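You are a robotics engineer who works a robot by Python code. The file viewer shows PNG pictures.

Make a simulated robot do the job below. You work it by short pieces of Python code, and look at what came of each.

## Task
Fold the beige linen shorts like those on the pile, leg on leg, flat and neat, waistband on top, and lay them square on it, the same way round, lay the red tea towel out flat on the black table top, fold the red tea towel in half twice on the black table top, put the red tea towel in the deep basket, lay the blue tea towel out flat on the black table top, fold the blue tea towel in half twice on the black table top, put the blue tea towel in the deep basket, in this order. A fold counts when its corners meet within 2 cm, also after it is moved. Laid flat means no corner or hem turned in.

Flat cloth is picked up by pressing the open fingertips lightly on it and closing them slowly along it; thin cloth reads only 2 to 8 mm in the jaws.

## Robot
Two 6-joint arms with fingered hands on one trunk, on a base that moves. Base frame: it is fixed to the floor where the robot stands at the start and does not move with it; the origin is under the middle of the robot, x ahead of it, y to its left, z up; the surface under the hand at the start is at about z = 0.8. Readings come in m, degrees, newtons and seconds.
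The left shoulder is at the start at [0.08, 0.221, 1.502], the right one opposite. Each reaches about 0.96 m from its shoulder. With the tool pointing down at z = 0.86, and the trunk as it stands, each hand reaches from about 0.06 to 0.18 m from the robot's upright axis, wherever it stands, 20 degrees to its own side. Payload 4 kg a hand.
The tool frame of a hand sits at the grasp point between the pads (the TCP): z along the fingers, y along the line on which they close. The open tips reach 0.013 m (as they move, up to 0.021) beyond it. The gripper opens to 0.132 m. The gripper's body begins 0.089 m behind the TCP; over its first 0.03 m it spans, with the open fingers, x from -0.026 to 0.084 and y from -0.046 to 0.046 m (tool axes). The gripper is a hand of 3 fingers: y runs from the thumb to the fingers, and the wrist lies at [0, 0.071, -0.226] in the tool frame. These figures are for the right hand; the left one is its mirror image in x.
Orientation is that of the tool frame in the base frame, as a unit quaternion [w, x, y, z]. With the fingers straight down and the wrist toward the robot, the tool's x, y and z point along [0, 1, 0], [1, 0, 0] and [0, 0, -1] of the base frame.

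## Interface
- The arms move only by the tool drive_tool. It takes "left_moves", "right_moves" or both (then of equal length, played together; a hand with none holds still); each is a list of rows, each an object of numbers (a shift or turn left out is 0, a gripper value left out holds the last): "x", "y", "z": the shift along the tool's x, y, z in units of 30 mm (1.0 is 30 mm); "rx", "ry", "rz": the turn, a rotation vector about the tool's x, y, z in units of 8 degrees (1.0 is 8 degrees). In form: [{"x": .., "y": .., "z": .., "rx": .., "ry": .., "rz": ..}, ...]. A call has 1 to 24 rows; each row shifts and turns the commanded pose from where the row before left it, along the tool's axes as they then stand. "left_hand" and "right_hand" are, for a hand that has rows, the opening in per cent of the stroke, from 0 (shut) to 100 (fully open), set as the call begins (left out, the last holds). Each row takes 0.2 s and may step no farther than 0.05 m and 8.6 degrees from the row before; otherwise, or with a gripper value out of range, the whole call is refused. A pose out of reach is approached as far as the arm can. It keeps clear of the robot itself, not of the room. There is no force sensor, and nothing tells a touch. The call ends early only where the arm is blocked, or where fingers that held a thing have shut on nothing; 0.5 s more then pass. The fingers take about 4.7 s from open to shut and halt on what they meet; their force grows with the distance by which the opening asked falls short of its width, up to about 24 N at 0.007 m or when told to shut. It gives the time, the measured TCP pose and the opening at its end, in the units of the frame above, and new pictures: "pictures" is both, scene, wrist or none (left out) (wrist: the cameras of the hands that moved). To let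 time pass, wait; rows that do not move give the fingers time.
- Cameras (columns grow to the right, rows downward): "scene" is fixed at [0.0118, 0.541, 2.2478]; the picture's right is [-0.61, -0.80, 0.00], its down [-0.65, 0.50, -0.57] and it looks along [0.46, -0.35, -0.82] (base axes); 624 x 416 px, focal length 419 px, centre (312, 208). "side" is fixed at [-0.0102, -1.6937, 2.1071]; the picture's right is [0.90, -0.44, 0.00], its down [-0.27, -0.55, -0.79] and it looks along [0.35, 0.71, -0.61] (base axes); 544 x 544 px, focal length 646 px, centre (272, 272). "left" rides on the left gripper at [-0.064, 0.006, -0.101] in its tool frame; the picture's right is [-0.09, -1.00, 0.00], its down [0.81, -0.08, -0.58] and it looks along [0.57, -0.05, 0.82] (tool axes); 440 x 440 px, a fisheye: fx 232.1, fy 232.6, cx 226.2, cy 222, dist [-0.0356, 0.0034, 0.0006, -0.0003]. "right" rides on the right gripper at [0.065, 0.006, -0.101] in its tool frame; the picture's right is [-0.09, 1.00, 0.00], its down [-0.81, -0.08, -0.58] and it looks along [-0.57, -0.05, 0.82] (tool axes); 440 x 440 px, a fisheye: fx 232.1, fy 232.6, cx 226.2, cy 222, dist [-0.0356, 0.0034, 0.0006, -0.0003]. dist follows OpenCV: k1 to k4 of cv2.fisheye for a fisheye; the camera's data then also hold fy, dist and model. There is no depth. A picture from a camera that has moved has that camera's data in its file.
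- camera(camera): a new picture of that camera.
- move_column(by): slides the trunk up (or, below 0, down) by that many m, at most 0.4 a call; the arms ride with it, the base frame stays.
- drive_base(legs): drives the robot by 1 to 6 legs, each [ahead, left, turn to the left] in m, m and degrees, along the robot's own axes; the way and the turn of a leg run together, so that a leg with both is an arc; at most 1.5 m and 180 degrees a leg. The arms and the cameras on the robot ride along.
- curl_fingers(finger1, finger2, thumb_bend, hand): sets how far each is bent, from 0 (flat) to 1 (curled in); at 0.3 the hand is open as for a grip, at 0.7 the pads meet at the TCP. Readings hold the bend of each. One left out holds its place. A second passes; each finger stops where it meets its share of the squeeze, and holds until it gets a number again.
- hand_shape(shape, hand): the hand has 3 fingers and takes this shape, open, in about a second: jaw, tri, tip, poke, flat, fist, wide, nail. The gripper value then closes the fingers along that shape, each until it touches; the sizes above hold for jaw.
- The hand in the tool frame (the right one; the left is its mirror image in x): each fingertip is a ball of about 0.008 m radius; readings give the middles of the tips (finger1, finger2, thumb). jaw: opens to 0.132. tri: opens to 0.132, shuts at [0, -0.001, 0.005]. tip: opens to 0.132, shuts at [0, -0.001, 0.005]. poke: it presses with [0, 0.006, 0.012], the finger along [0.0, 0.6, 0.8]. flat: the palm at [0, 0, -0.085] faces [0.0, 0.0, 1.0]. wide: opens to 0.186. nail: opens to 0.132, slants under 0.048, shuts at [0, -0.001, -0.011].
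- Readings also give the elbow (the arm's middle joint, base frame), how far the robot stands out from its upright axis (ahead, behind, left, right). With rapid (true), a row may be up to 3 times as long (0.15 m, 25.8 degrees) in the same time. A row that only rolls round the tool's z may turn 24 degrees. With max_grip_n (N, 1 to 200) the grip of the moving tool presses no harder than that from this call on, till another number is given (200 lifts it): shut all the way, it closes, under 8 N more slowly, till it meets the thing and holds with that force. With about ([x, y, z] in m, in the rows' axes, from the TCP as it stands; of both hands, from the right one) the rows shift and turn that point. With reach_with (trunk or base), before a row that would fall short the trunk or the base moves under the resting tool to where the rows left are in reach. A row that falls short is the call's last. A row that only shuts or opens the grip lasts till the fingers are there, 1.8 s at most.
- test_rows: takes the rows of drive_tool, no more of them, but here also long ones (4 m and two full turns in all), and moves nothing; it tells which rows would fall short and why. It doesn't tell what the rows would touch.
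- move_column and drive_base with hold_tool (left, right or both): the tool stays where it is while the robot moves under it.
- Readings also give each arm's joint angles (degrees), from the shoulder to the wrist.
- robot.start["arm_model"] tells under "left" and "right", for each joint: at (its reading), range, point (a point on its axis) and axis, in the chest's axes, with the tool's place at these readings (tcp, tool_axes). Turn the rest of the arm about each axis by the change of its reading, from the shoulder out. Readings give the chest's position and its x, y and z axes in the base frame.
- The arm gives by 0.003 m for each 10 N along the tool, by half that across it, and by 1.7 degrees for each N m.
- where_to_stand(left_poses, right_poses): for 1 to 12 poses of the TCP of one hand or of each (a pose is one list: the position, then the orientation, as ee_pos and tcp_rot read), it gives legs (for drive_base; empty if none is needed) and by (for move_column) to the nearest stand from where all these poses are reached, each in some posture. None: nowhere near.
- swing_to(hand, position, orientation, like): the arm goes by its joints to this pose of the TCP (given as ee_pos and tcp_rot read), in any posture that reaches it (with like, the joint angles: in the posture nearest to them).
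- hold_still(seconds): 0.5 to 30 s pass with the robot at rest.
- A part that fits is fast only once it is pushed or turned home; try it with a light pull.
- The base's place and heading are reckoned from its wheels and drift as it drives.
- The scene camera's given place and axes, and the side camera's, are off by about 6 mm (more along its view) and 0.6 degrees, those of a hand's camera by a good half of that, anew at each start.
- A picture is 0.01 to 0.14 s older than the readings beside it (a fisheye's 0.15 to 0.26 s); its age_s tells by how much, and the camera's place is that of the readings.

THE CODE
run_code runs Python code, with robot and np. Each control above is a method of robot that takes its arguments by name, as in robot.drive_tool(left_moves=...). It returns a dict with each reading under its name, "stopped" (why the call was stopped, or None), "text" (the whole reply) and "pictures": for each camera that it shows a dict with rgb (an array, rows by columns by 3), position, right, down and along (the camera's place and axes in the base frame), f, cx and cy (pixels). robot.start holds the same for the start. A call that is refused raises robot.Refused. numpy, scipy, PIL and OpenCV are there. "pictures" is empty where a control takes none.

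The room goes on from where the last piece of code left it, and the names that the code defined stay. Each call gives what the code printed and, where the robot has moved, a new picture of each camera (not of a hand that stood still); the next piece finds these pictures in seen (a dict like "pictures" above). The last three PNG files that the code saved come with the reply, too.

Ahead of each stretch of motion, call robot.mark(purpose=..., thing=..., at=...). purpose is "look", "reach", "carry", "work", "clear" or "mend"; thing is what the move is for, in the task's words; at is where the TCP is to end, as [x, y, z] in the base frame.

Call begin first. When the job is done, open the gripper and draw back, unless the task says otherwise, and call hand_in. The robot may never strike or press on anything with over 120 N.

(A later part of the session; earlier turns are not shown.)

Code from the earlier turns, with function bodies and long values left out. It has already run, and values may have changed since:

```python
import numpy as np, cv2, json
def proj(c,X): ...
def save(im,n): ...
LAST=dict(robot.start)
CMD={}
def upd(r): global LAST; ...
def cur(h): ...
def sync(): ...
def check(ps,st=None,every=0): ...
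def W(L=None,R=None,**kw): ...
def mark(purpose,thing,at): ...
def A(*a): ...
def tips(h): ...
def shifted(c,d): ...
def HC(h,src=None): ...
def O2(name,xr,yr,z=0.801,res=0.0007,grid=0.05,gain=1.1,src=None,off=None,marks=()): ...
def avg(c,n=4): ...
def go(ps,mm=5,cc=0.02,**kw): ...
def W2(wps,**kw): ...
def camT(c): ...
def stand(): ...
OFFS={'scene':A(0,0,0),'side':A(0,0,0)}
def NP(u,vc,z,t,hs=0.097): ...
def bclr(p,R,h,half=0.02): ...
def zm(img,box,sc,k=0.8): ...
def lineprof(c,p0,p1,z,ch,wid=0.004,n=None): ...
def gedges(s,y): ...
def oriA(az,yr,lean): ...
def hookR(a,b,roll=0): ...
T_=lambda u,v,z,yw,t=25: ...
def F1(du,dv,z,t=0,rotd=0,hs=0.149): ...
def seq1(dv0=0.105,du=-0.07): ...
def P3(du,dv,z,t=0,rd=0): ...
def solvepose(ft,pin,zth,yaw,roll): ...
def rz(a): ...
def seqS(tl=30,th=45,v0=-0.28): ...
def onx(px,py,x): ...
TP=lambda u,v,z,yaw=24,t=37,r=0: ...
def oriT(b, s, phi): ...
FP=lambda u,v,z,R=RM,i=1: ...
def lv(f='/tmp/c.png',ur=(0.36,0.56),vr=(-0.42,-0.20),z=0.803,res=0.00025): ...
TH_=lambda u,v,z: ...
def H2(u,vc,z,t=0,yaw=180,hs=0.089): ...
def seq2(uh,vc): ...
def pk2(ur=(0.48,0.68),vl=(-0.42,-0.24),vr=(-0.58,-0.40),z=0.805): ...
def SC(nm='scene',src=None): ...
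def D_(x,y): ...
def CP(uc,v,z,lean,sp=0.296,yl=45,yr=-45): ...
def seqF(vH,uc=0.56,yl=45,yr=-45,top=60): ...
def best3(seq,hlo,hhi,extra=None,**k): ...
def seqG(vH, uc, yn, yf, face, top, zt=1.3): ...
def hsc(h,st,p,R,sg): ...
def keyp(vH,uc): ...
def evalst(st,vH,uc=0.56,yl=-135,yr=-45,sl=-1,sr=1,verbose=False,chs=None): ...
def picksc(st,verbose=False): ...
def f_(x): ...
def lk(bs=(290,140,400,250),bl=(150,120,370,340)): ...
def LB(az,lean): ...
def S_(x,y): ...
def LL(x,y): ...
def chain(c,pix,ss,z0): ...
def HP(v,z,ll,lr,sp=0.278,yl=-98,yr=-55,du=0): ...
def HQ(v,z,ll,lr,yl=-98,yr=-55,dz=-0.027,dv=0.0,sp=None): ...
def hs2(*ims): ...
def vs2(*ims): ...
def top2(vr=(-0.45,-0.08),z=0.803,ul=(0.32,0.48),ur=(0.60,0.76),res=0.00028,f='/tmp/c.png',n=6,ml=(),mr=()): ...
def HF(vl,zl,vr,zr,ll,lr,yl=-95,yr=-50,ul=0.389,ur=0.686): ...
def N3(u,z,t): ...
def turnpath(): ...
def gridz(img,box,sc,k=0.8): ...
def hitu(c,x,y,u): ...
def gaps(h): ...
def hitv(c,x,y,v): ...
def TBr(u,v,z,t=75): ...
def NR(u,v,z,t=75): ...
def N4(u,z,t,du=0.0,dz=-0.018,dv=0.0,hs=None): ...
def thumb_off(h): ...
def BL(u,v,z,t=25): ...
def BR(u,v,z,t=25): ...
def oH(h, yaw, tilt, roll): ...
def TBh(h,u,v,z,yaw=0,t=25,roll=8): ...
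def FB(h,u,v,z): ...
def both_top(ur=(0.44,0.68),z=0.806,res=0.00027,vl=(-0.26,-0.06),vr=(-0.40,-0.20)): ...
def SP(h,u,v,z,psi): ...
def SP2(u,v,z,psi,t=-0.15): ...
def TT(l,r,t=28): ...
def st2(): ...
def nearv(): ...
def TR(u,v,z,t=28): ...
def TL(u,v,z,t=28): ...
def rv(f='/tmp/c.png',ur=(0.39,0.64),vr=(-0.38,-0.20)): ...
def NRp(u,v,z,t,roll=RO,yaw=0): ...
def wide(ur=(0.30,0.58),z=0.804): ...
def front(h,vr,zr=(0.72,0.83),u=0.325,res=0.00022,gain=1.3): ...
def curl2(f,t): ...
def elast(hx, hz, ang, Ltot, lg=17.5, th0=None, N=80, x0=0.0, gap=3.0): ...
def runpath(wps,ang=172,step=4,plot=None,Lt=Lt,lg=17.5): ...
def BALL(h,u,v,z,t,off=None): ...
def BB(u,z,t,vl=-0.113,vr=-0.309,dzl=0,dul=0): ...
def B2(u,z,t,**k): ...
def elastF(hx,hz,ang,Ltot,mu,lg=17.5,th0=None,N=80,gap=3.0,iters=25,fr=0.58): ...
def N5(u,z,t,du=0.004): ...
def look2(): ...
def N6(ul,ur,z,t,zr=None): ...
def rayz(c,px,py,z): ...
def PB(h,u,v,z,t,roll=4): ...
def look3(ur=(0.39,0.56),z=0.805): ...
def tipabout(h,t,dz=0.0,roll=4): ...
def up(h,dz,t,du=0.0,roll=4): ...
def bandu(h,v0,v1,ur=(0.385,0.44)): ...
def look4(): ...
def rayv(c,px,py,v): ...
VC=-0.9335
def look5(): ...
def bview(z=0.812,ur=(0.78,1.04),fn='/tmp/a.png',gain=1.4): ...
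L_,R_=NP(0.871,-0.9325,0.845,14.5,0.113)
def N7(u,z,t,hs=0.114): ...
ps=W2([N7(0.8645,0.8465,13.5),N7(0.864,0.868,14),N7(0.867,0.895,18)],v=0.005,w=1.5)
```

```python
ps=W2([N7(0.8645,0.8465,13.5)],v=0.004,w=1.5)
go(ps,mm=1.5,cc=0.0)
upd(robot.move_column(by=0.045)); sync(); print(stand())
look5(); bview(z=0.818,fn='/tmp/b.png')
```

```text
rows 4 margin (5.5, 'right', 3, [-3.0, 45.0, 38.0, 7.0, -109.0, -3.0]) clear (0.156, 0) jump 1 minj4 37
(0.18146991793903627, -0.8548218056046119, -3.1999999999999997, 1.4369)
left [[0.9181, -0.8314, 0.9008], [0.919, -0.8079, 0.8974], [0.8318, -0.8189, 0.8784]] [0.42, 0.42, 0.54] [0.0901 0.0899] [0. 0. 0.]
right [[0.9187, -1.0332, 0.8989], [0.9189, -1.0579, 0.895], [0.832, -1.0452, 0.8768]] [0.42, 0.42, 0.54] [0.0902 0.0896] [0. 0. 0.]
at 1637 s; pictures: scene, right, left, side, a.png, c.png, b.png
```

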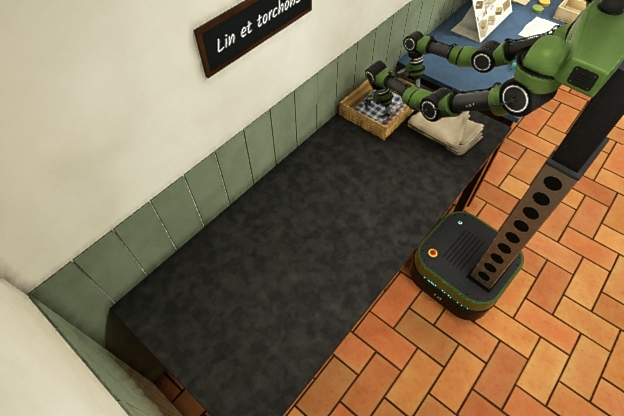

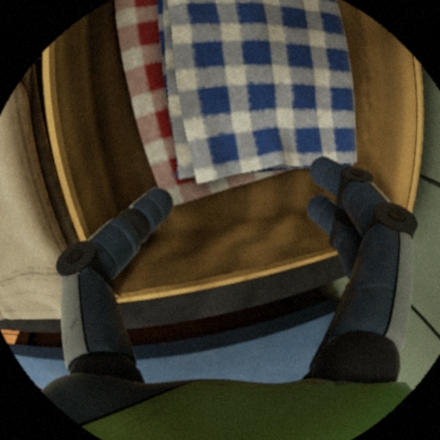

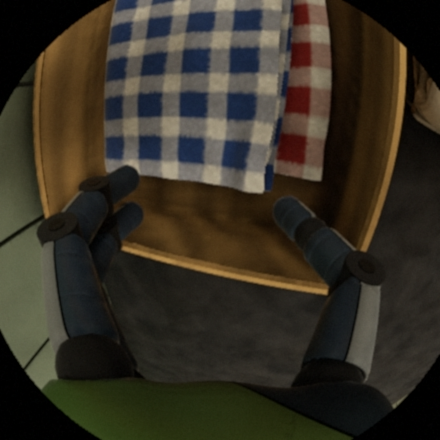

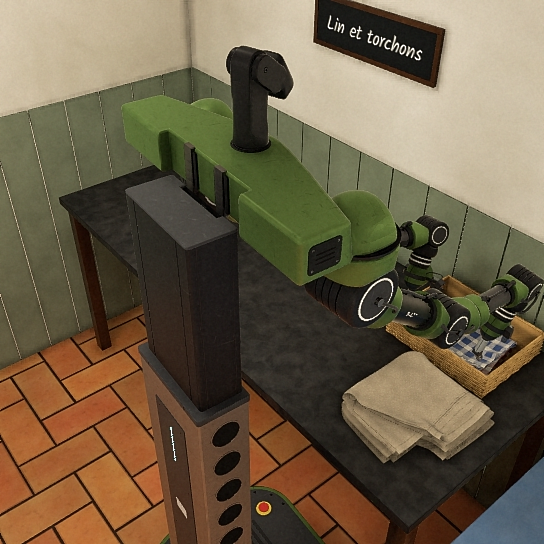

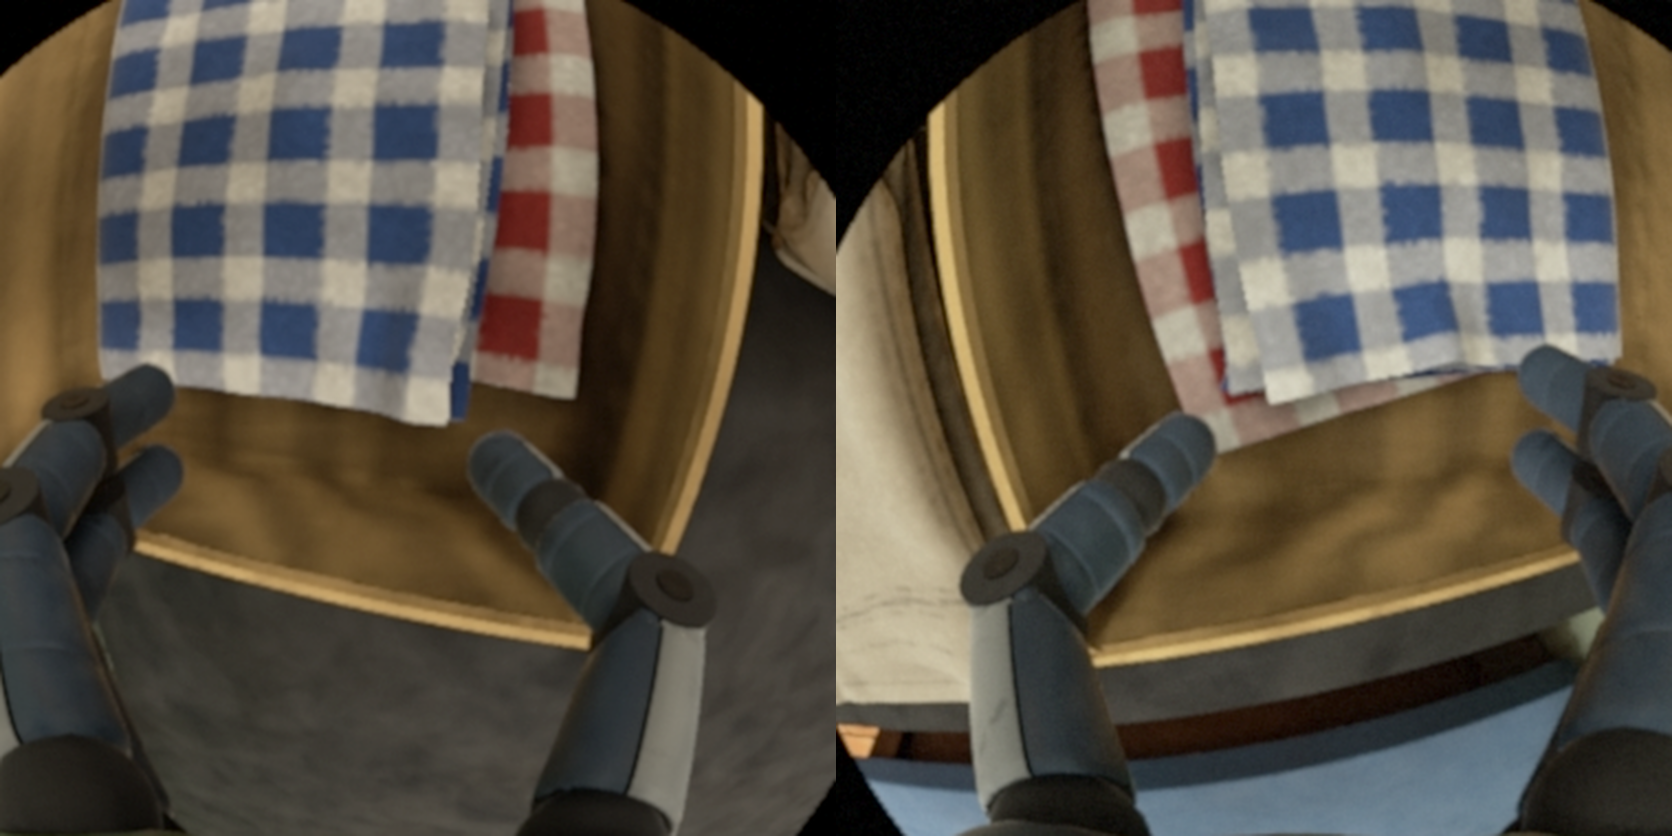

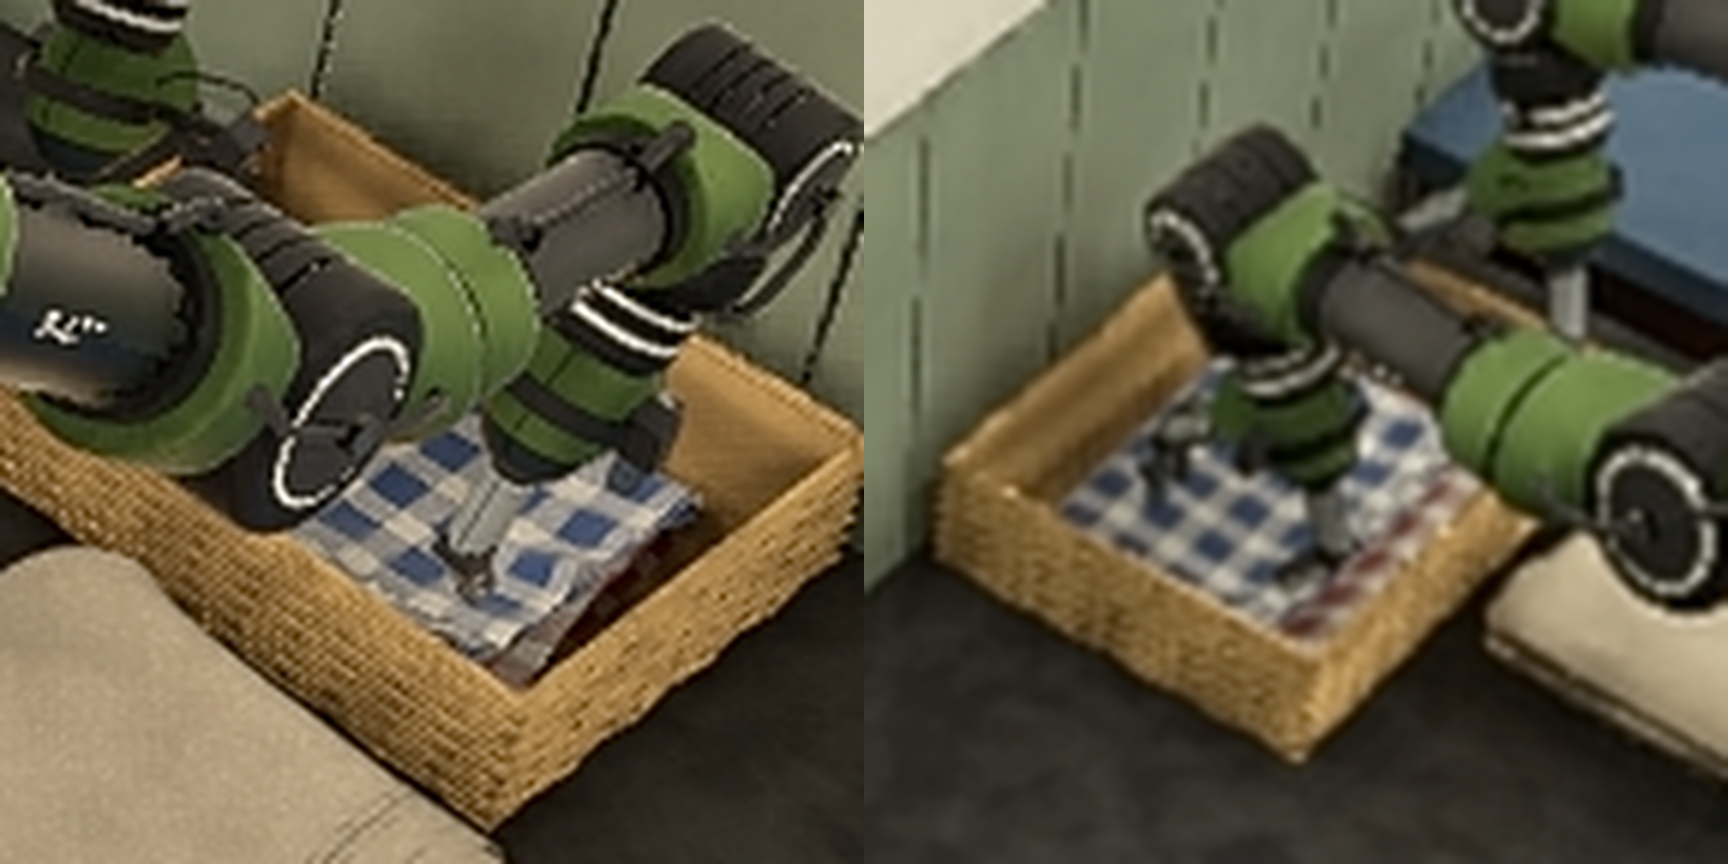

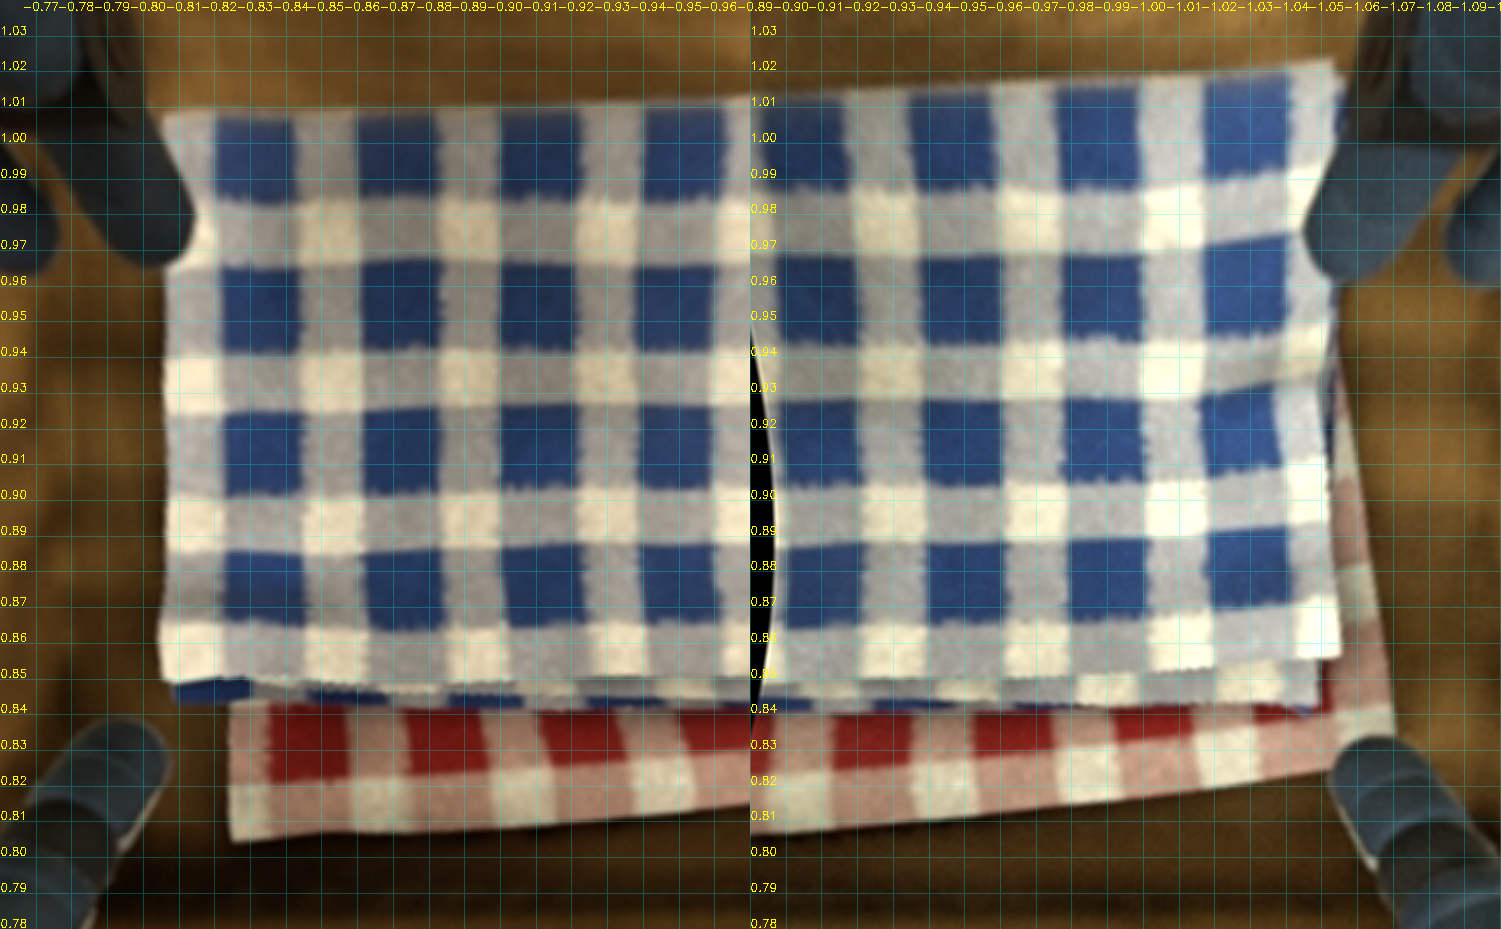

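```python
for c in ('left','right','side','scene'): avg(c,14)
a=O2('right',(0.825,0.90),(-1.075,-1.0),z=0.820,res=0.0001,grid=0.01,gain=1.6)
b=zm(seen['side']['rgb'],(462,342,506,380),20,0.7)
save(hs2(a,b),'/tmp/a.png')
print(HC('right')['position'],HC('left')['position'])
cs=shifted(camT(seen['side']),OFFS['side']); print(cs['position'])
for X in (A(0.781,-1.092,0.885),A(0.856,-1.05,0.833),A(0.84,-1.046,0.82)): print(X,np.round(proj(cs,X),1))
```

```text
[ 0.84582814 -0.99906702  0.99873162] [ 0.84498565 -0.86682818  0.9982917 ]
[-0.37922838 -1.65072879  2.1071    ]
[ 0.781 -1.092  0.885] [486.1 372.6]
[ 0.856 -1.05   0.833] [486.3 364.5]
[ 0.84  -1.046  0.82 ] [480.6 369.7]
at 1637 s; pictures: a.png
```

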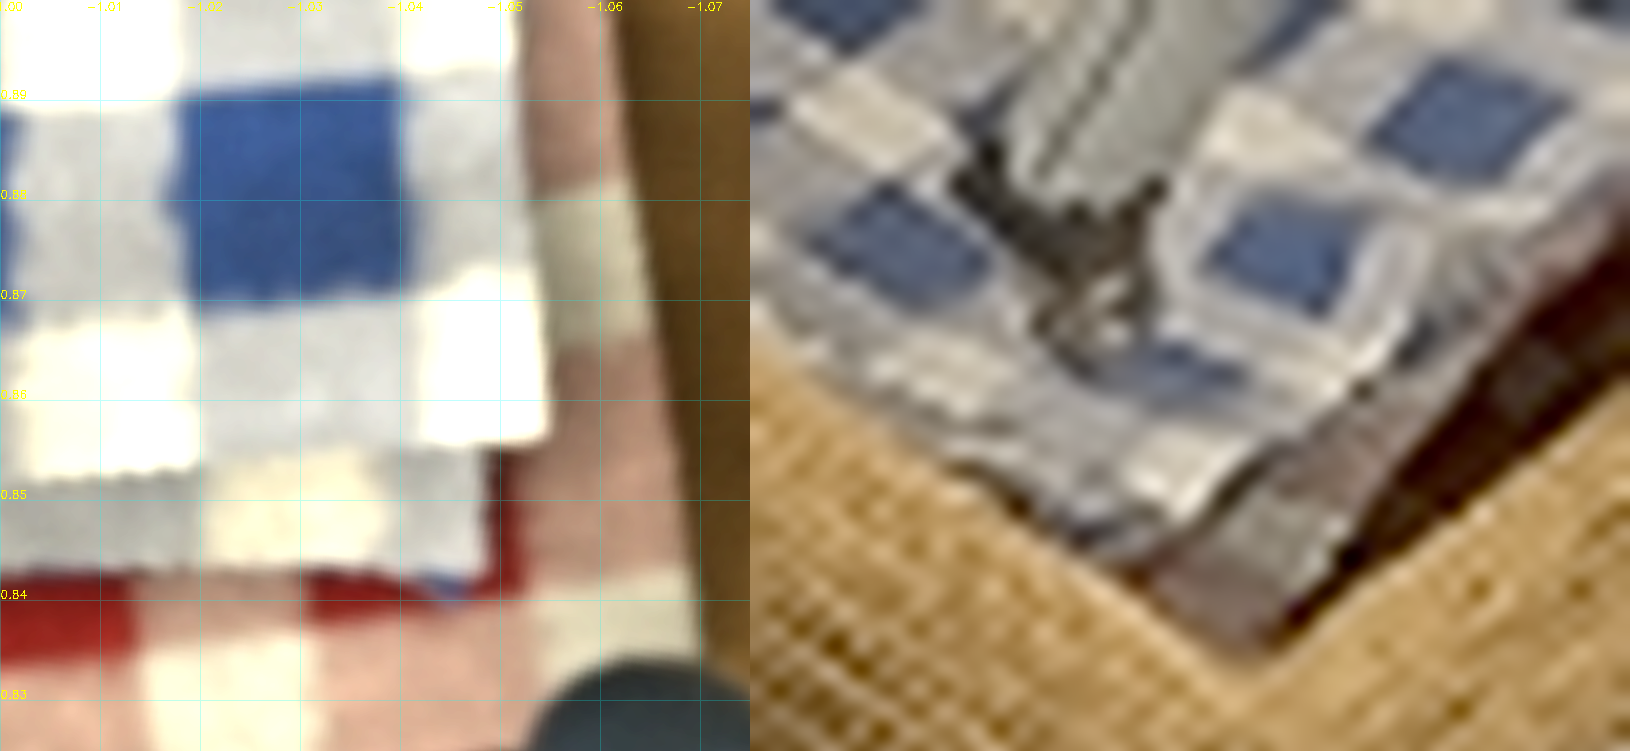

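```python
cr=HC('right')
def onray(ua,va,z,z0=0.820):
    p=cr['position']; return p+(A(ua,va,z0)-p)*(p[2]-z)/(p[2]-z0)
for z2 in (0.82,0.828):
  C2_=onray(0.8395,-1.0465,z2); p2=np.array(proj(cs,C2_))
  for dz in (0,0.004,0.008,0.012):
    C4_=onray(0.856,-1.0548,z2+dz); print(z2,dz,np.round(np.array(proj(cs,C4_))-p2,2),((C4_-C2_)*1000).round(1),round(np.linalg.norm(C4_-C2_)*1000,1))
```

```text
0.82 0 [ 6.24 -1.04] [16.5 -8.3  0. ] 18.5
0.82 0.004 [ 6.1  -2.29] [16.3 -7.1  4. ] 18.2
0.82 0.008 [ 5.97 -3.54] [16.  -5.8  8. ] 18.8
0.82 0.012 [ 5.83 -4.79] [15.8 -4.6 12. ] 20.4
0.828 0 [ 5.97 -0.99] [15.8 -7.9  0. ] 17.6
0.828 0.004 [ 5.83 -2.24] [15.5 -6.7  4. ] 17.4
0.828 0.008 [ 5.7 -3.5] [15.3 -5.4  8. ] 18.1
0.828 0.012 [ 5.56 -4.76] [15.1 -4.2 12. ] 19.7
at 1637 s; pictures: none, as the robot has not moved
```

```python
def RB(u,v,z,t): return PB('right',u,v,z,t,8)
for t in (22,26,30,34):
    ps=W(R=[RB(0.86,-1.040,0.868,t-3),RB(0.877,-1.036,0.835,t),RB(0.877,-1.036,0.819,t),RB(0.864,-1.031,0.819,t)],v=0.008,w=3)
    print(t,end=' '); check(ps); print(bclr(*ps['right'][-1],'right',0.036))
```

```text
22 rows 14 margin (-6.7, 'right', 10, [-4.0, 53.0, 7.0, 7.0, -85.0, -5.0]) clear (0.15, 13) jump 10 minj4 7
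{'wall': np.float64(0.118), 'far': np.float64(0.208), 'near': np.float64(0.027), 'left': np.float64(0.253), 'right': np.float64(0.037)}
26 rows 14 margin (6.2, 'right', 10, [-4.0, 50.0, 20.0, 6.0, -84.0, -5.0]) clear (0.149, 13) jump 6 minj4 20
{'wall': np.float64(0.124), 'far': np.float64(0.21), 'near': np.float64(0.022), 'left': np.float64(0.253), 'right': np.float64(0.037)}
30 rows 15 margin (6.5, 'right', 0, [-4.0, 44.0, 39.0, 6.0, -108.0, -3.0]) clear (0.149, 14) jump 4 minj4 37
{'wall': np.float64(0.129), 'far': np.float64(0.212), 'near': np.float64(0.018), 'left': np.float64(0.253), 'right': np.float64(0.022)}
34 rows 16 margin (6.2, 'right', 0, [-4.0, 44.0, 40.0, 6.0, -109.0, -3.0]) clear (0.149, 15) jump 4 minj4 40
{'wall': np.float64(0.135), 'far': np.float64(0.213), 'near': np.float64(0.014), 'left': np.float64(0.253), 'right': np.float64(0.022)}
at 1637 s; pictures: none, as the robot has not moved
```

```python
mark('mend','blue tea towel',RB(0.864,-1.031,0.819,29)[0])
ps=W(R=[RB(0.86,-1.040,0.868,25),RB(0.877,-1.036,0.842,29),RB(0.877,-1.036,0.8215,29)],v=0.007,w=3)
go(ps,mm=3,cc=0.0)
def look6(z=0.820):
    for c in ('right','side'): avg(c,8)
    a=O2('right',(0.80,0.94),(-1.08,-0.96),z=z,res=0.00016,grid=0.01,gain=1.4)
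    save(hs2(a,zm(seen['side']['rgb'],(456,330,516,385),16,0.7)),'/tmp/a.png')
    h='right'; print(tips(h).round(4).tolist(),LAST[h+'_bend'],((CMD[h][0]-cur(h)[0])*1000).round(1),HC(h)['position'].round(3))
look6()
```

```text
rows 13 margin (6.7, 'right', 0, [-4.0, 45.0, 39.0, 6.0, -108.0, -3.0]) clear (0.153, 7) jump 3 minj4 34
[[0.9541, -1.0241, 0.8677], [0.9554, -1.0488, 0.8639], [0.8766, -1.036, 0.8231]] [0.42, 0.42, 0.54] [ 0.4 -0.  -0.9] [ 0.857 -0.991  0.945]
at 1641 s; pictures: scene, right, side, a.png
```

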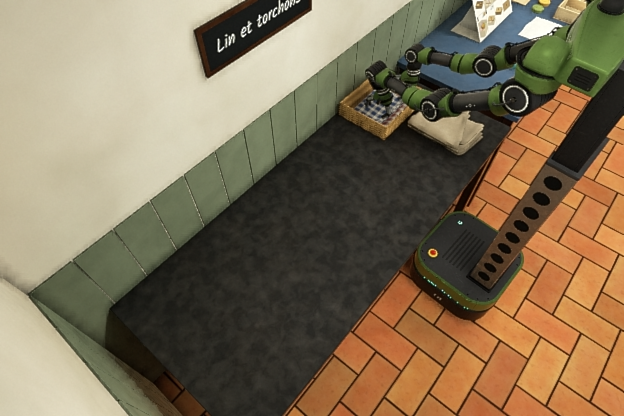

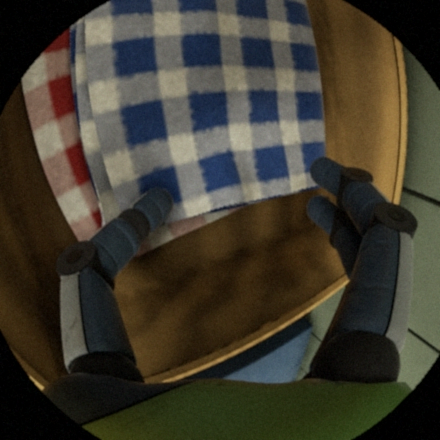

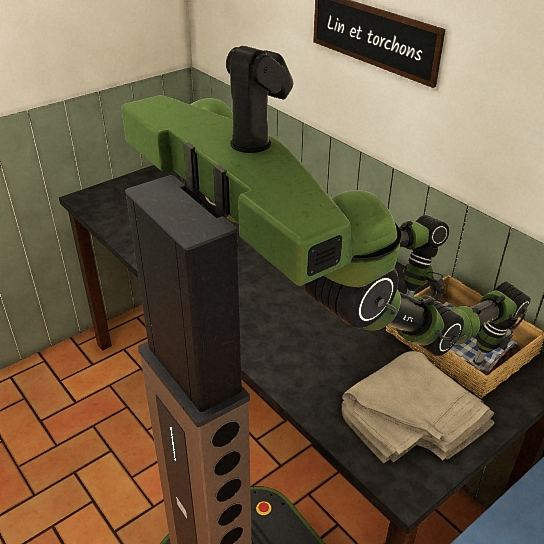

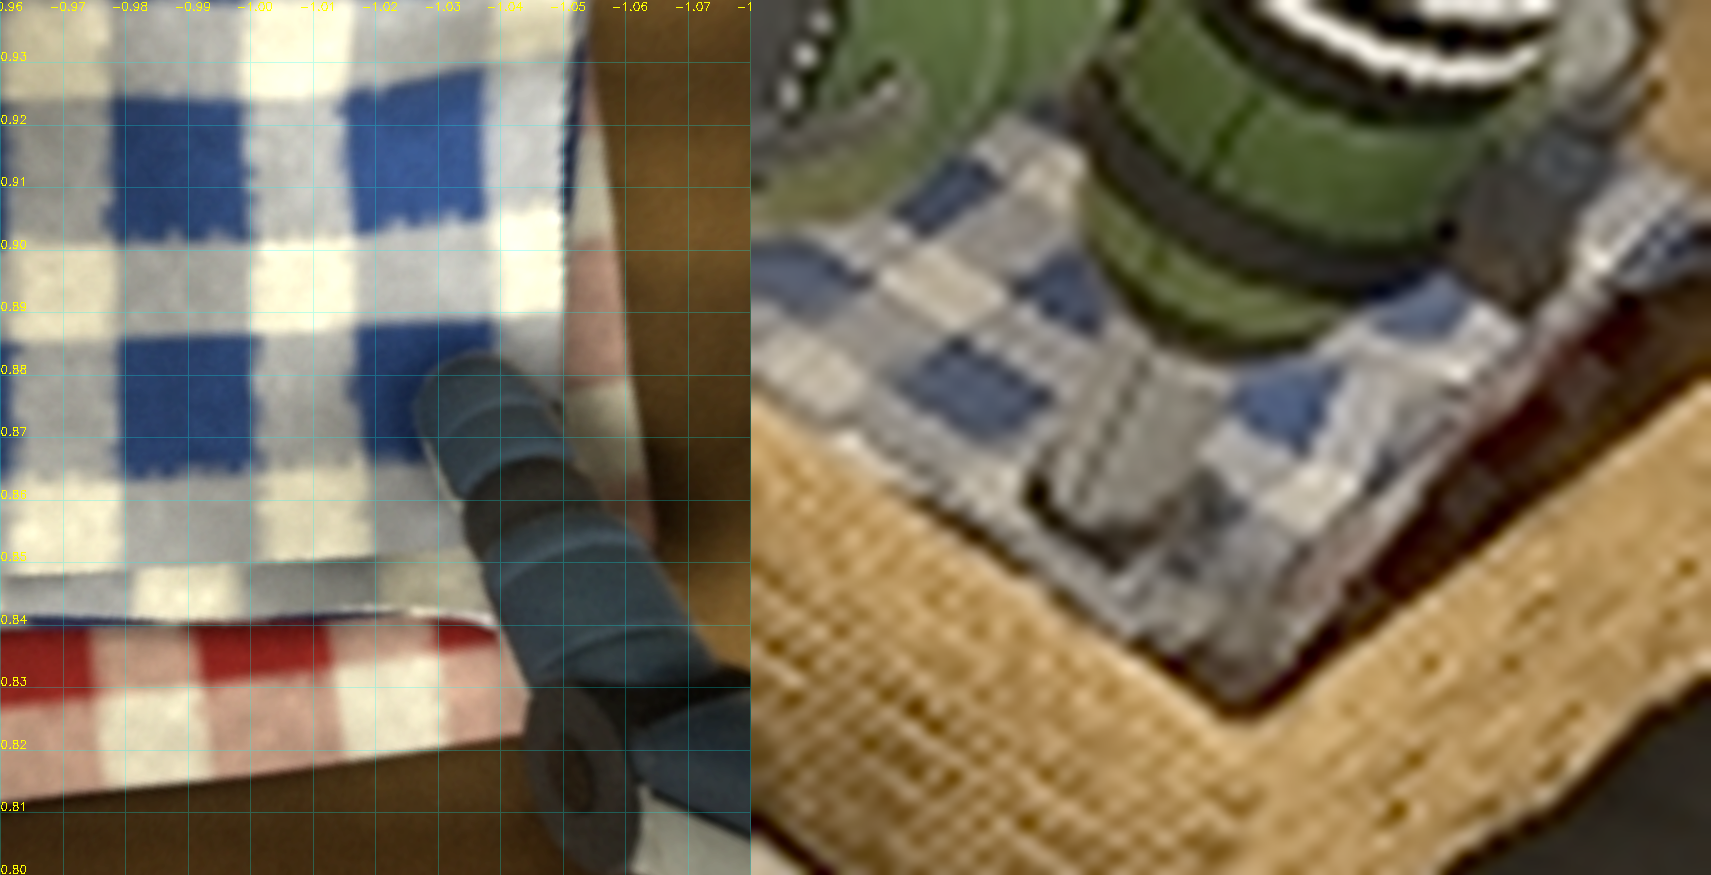

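```python
p0,R0=CMD['right']
ps=W(R=[(p0+A(-0.007,0.003,0.0003),R0)],v=0.002,w=3)
go(ps,mm=3,cc=0.0)
look6()
```

```text
rows 6 margin (20.6, 'right', 0, [-4.0, 42.0, 35.0, 6.0, -88.0, -4.0]) clear (0.151, 5) jump 1 minj4 35
[[0.9468, -1.0208, 0.8675], [0.9481, -1.0455, 0.8637], [0.8698, -1.0332, 0.8238]] [0.42, 0.42, 0.55] [ 0.7 -0.3 -0.4] [ 0.85  -0.987  0.944]
at 1642 s; pictures: scene, right, side, a.png
```

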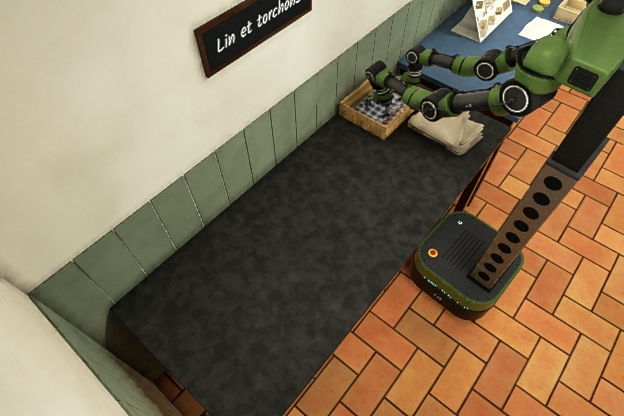

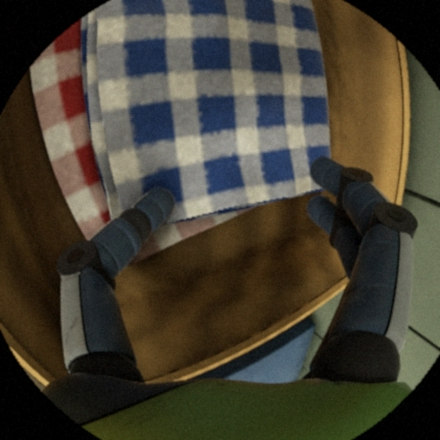

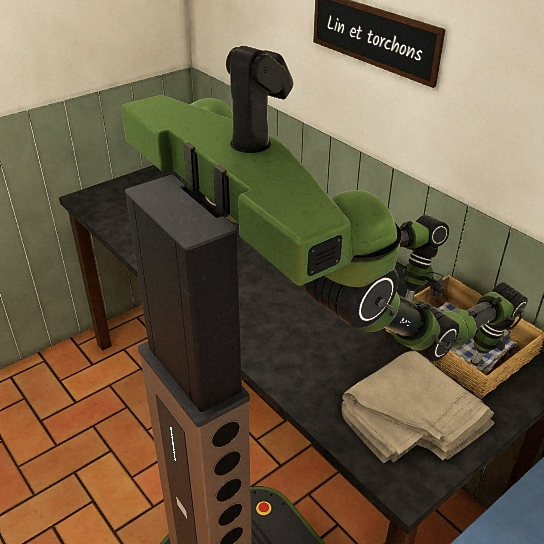

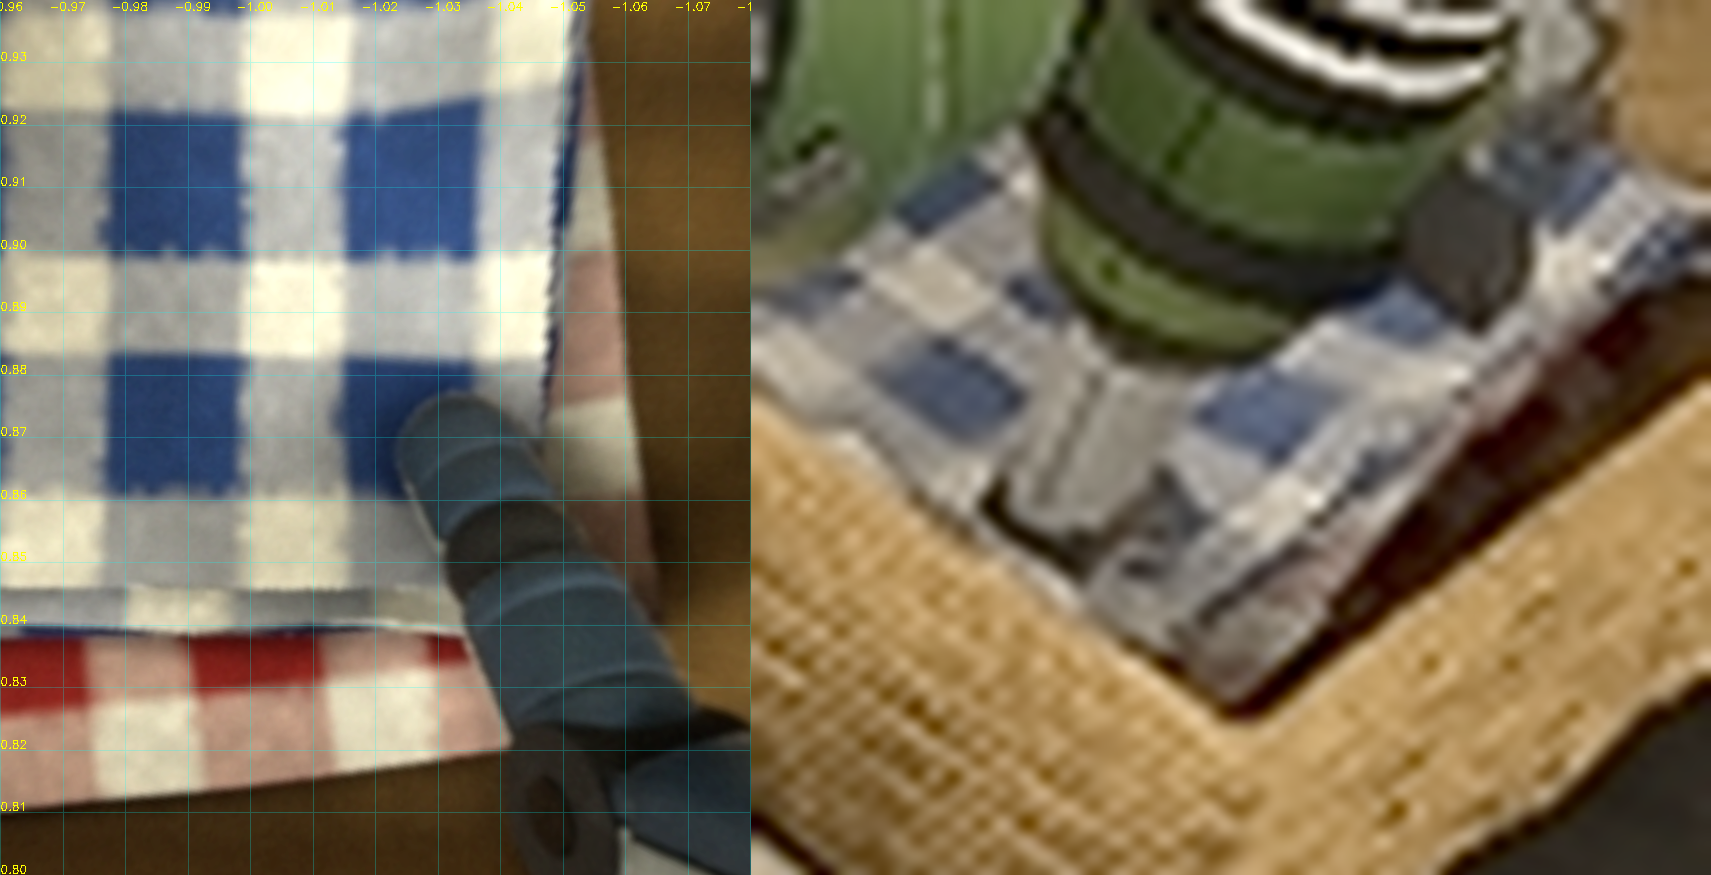

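```python
p0,R0=CMD['right']
ps=W(R=[(p0+A(-0.006,0.0015,0.0003),R0)],v=0.002,w=3)
go(ps,mm=3,cc=0.0)
look6()
```

```text
rows 5 margin (24.1, 'right', 4, [-5.0, 38.0, 42.0, 6.0, -91.0, -3.0]) clear (0.149, 3) jump 1 minj4 39
[[0.941, -1.0193, 0.868], [0.9423, -1.044, 0.8642], [0.8641, -1.0318, 0.8242]] [0.42, 0.42, 0.55] [ 0.4 -0.3 -0.5] [ 0.844 -0.986  0.945]
at 1645 s; pictures: scene, right, side, a.png
```

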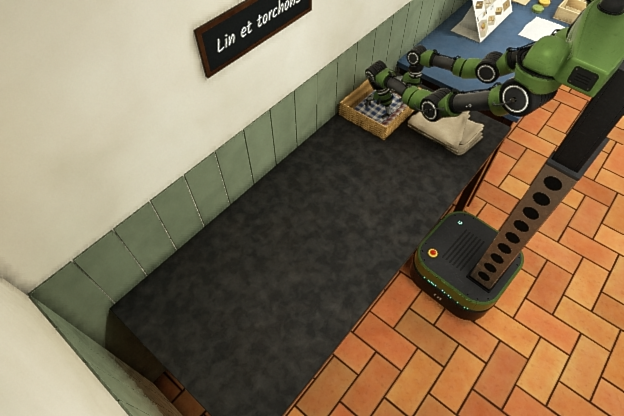

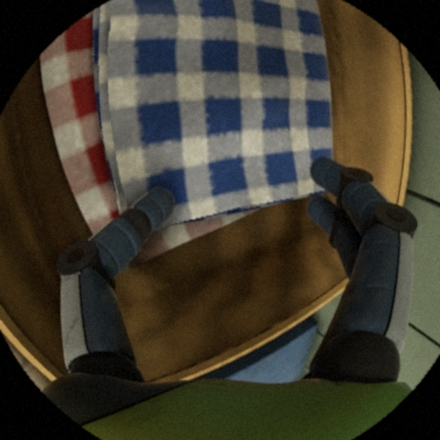

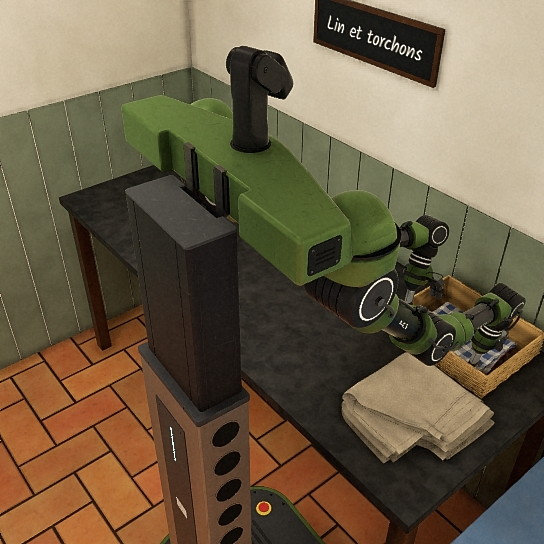

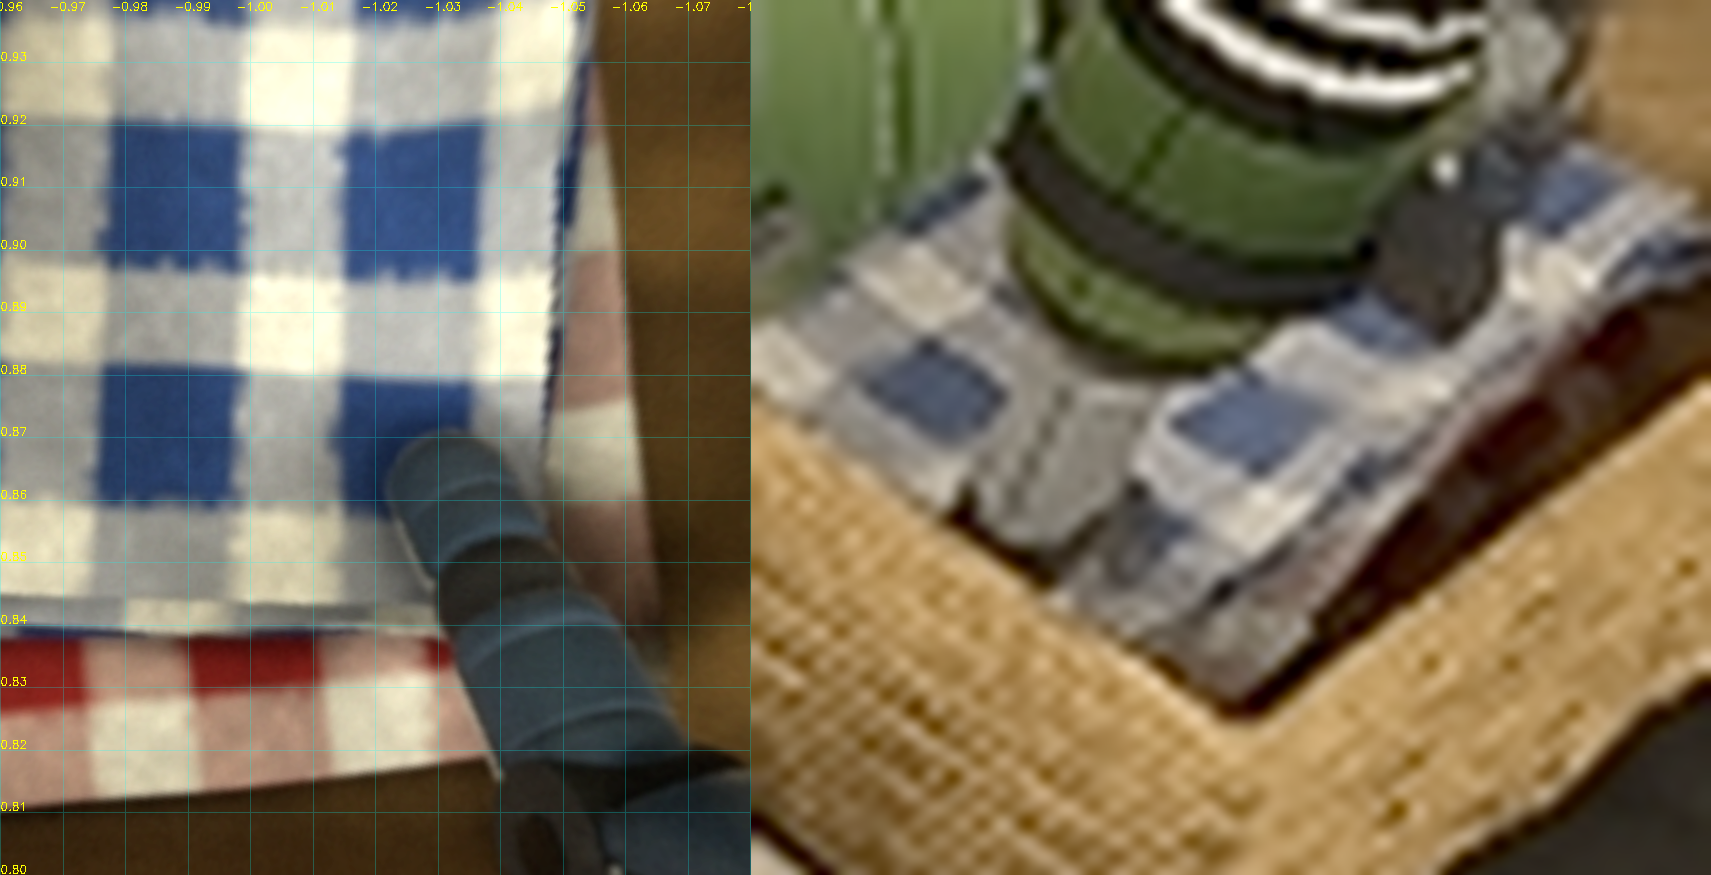

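```python
p0,R0=CMD['right']
p1=p0+A(-0.004,0.001,0.0)
ps=W(R=[(p1,R0)],v=0.002,w=3); go(ps,mm=3,cc=0.0)
mark('clear','blue tea towel',p1+A(0.004,0,0.06))
ps=W(R=[(p1+A(0,0,0.012),R0),(p1+A(0.004,-0.008,0.062),R0)],v=0.007,w=3); go(ps,mm=3,cc=0.0)
look6()
a=O2('right',(0.825,0.90),(-1.075,-1.0),z=0.820,res=0.0001,grid=0.01,gain=1.3)
save(a,'/tmp/b.png')
```

```text
rows 4 margin (23.2, 'right', 3, [-5.0, 37.0, 44.0, 6.0, -92.0, -3.0]) clear (0.148, 2) jump 1 minj4 43
rows 11 margin (11.6, 'right', 10, [-4.0, 35.0, 57.0, 6.0, -103.0, -3.0]) clear (0.146, 2) jump 2 minj4 45
[[0.9405, -1.0266, 0.9297], [0.9418, -1.0513, 0.9259], [0.8624, -1.0386, 0.8857]] [0.42, 0.42, 0.54] [ 1.  -0.  -0.3] [ 0.844 -0.993  1.007]
at 1652 s; pictures: scene, right, side, a.png, b.png
```

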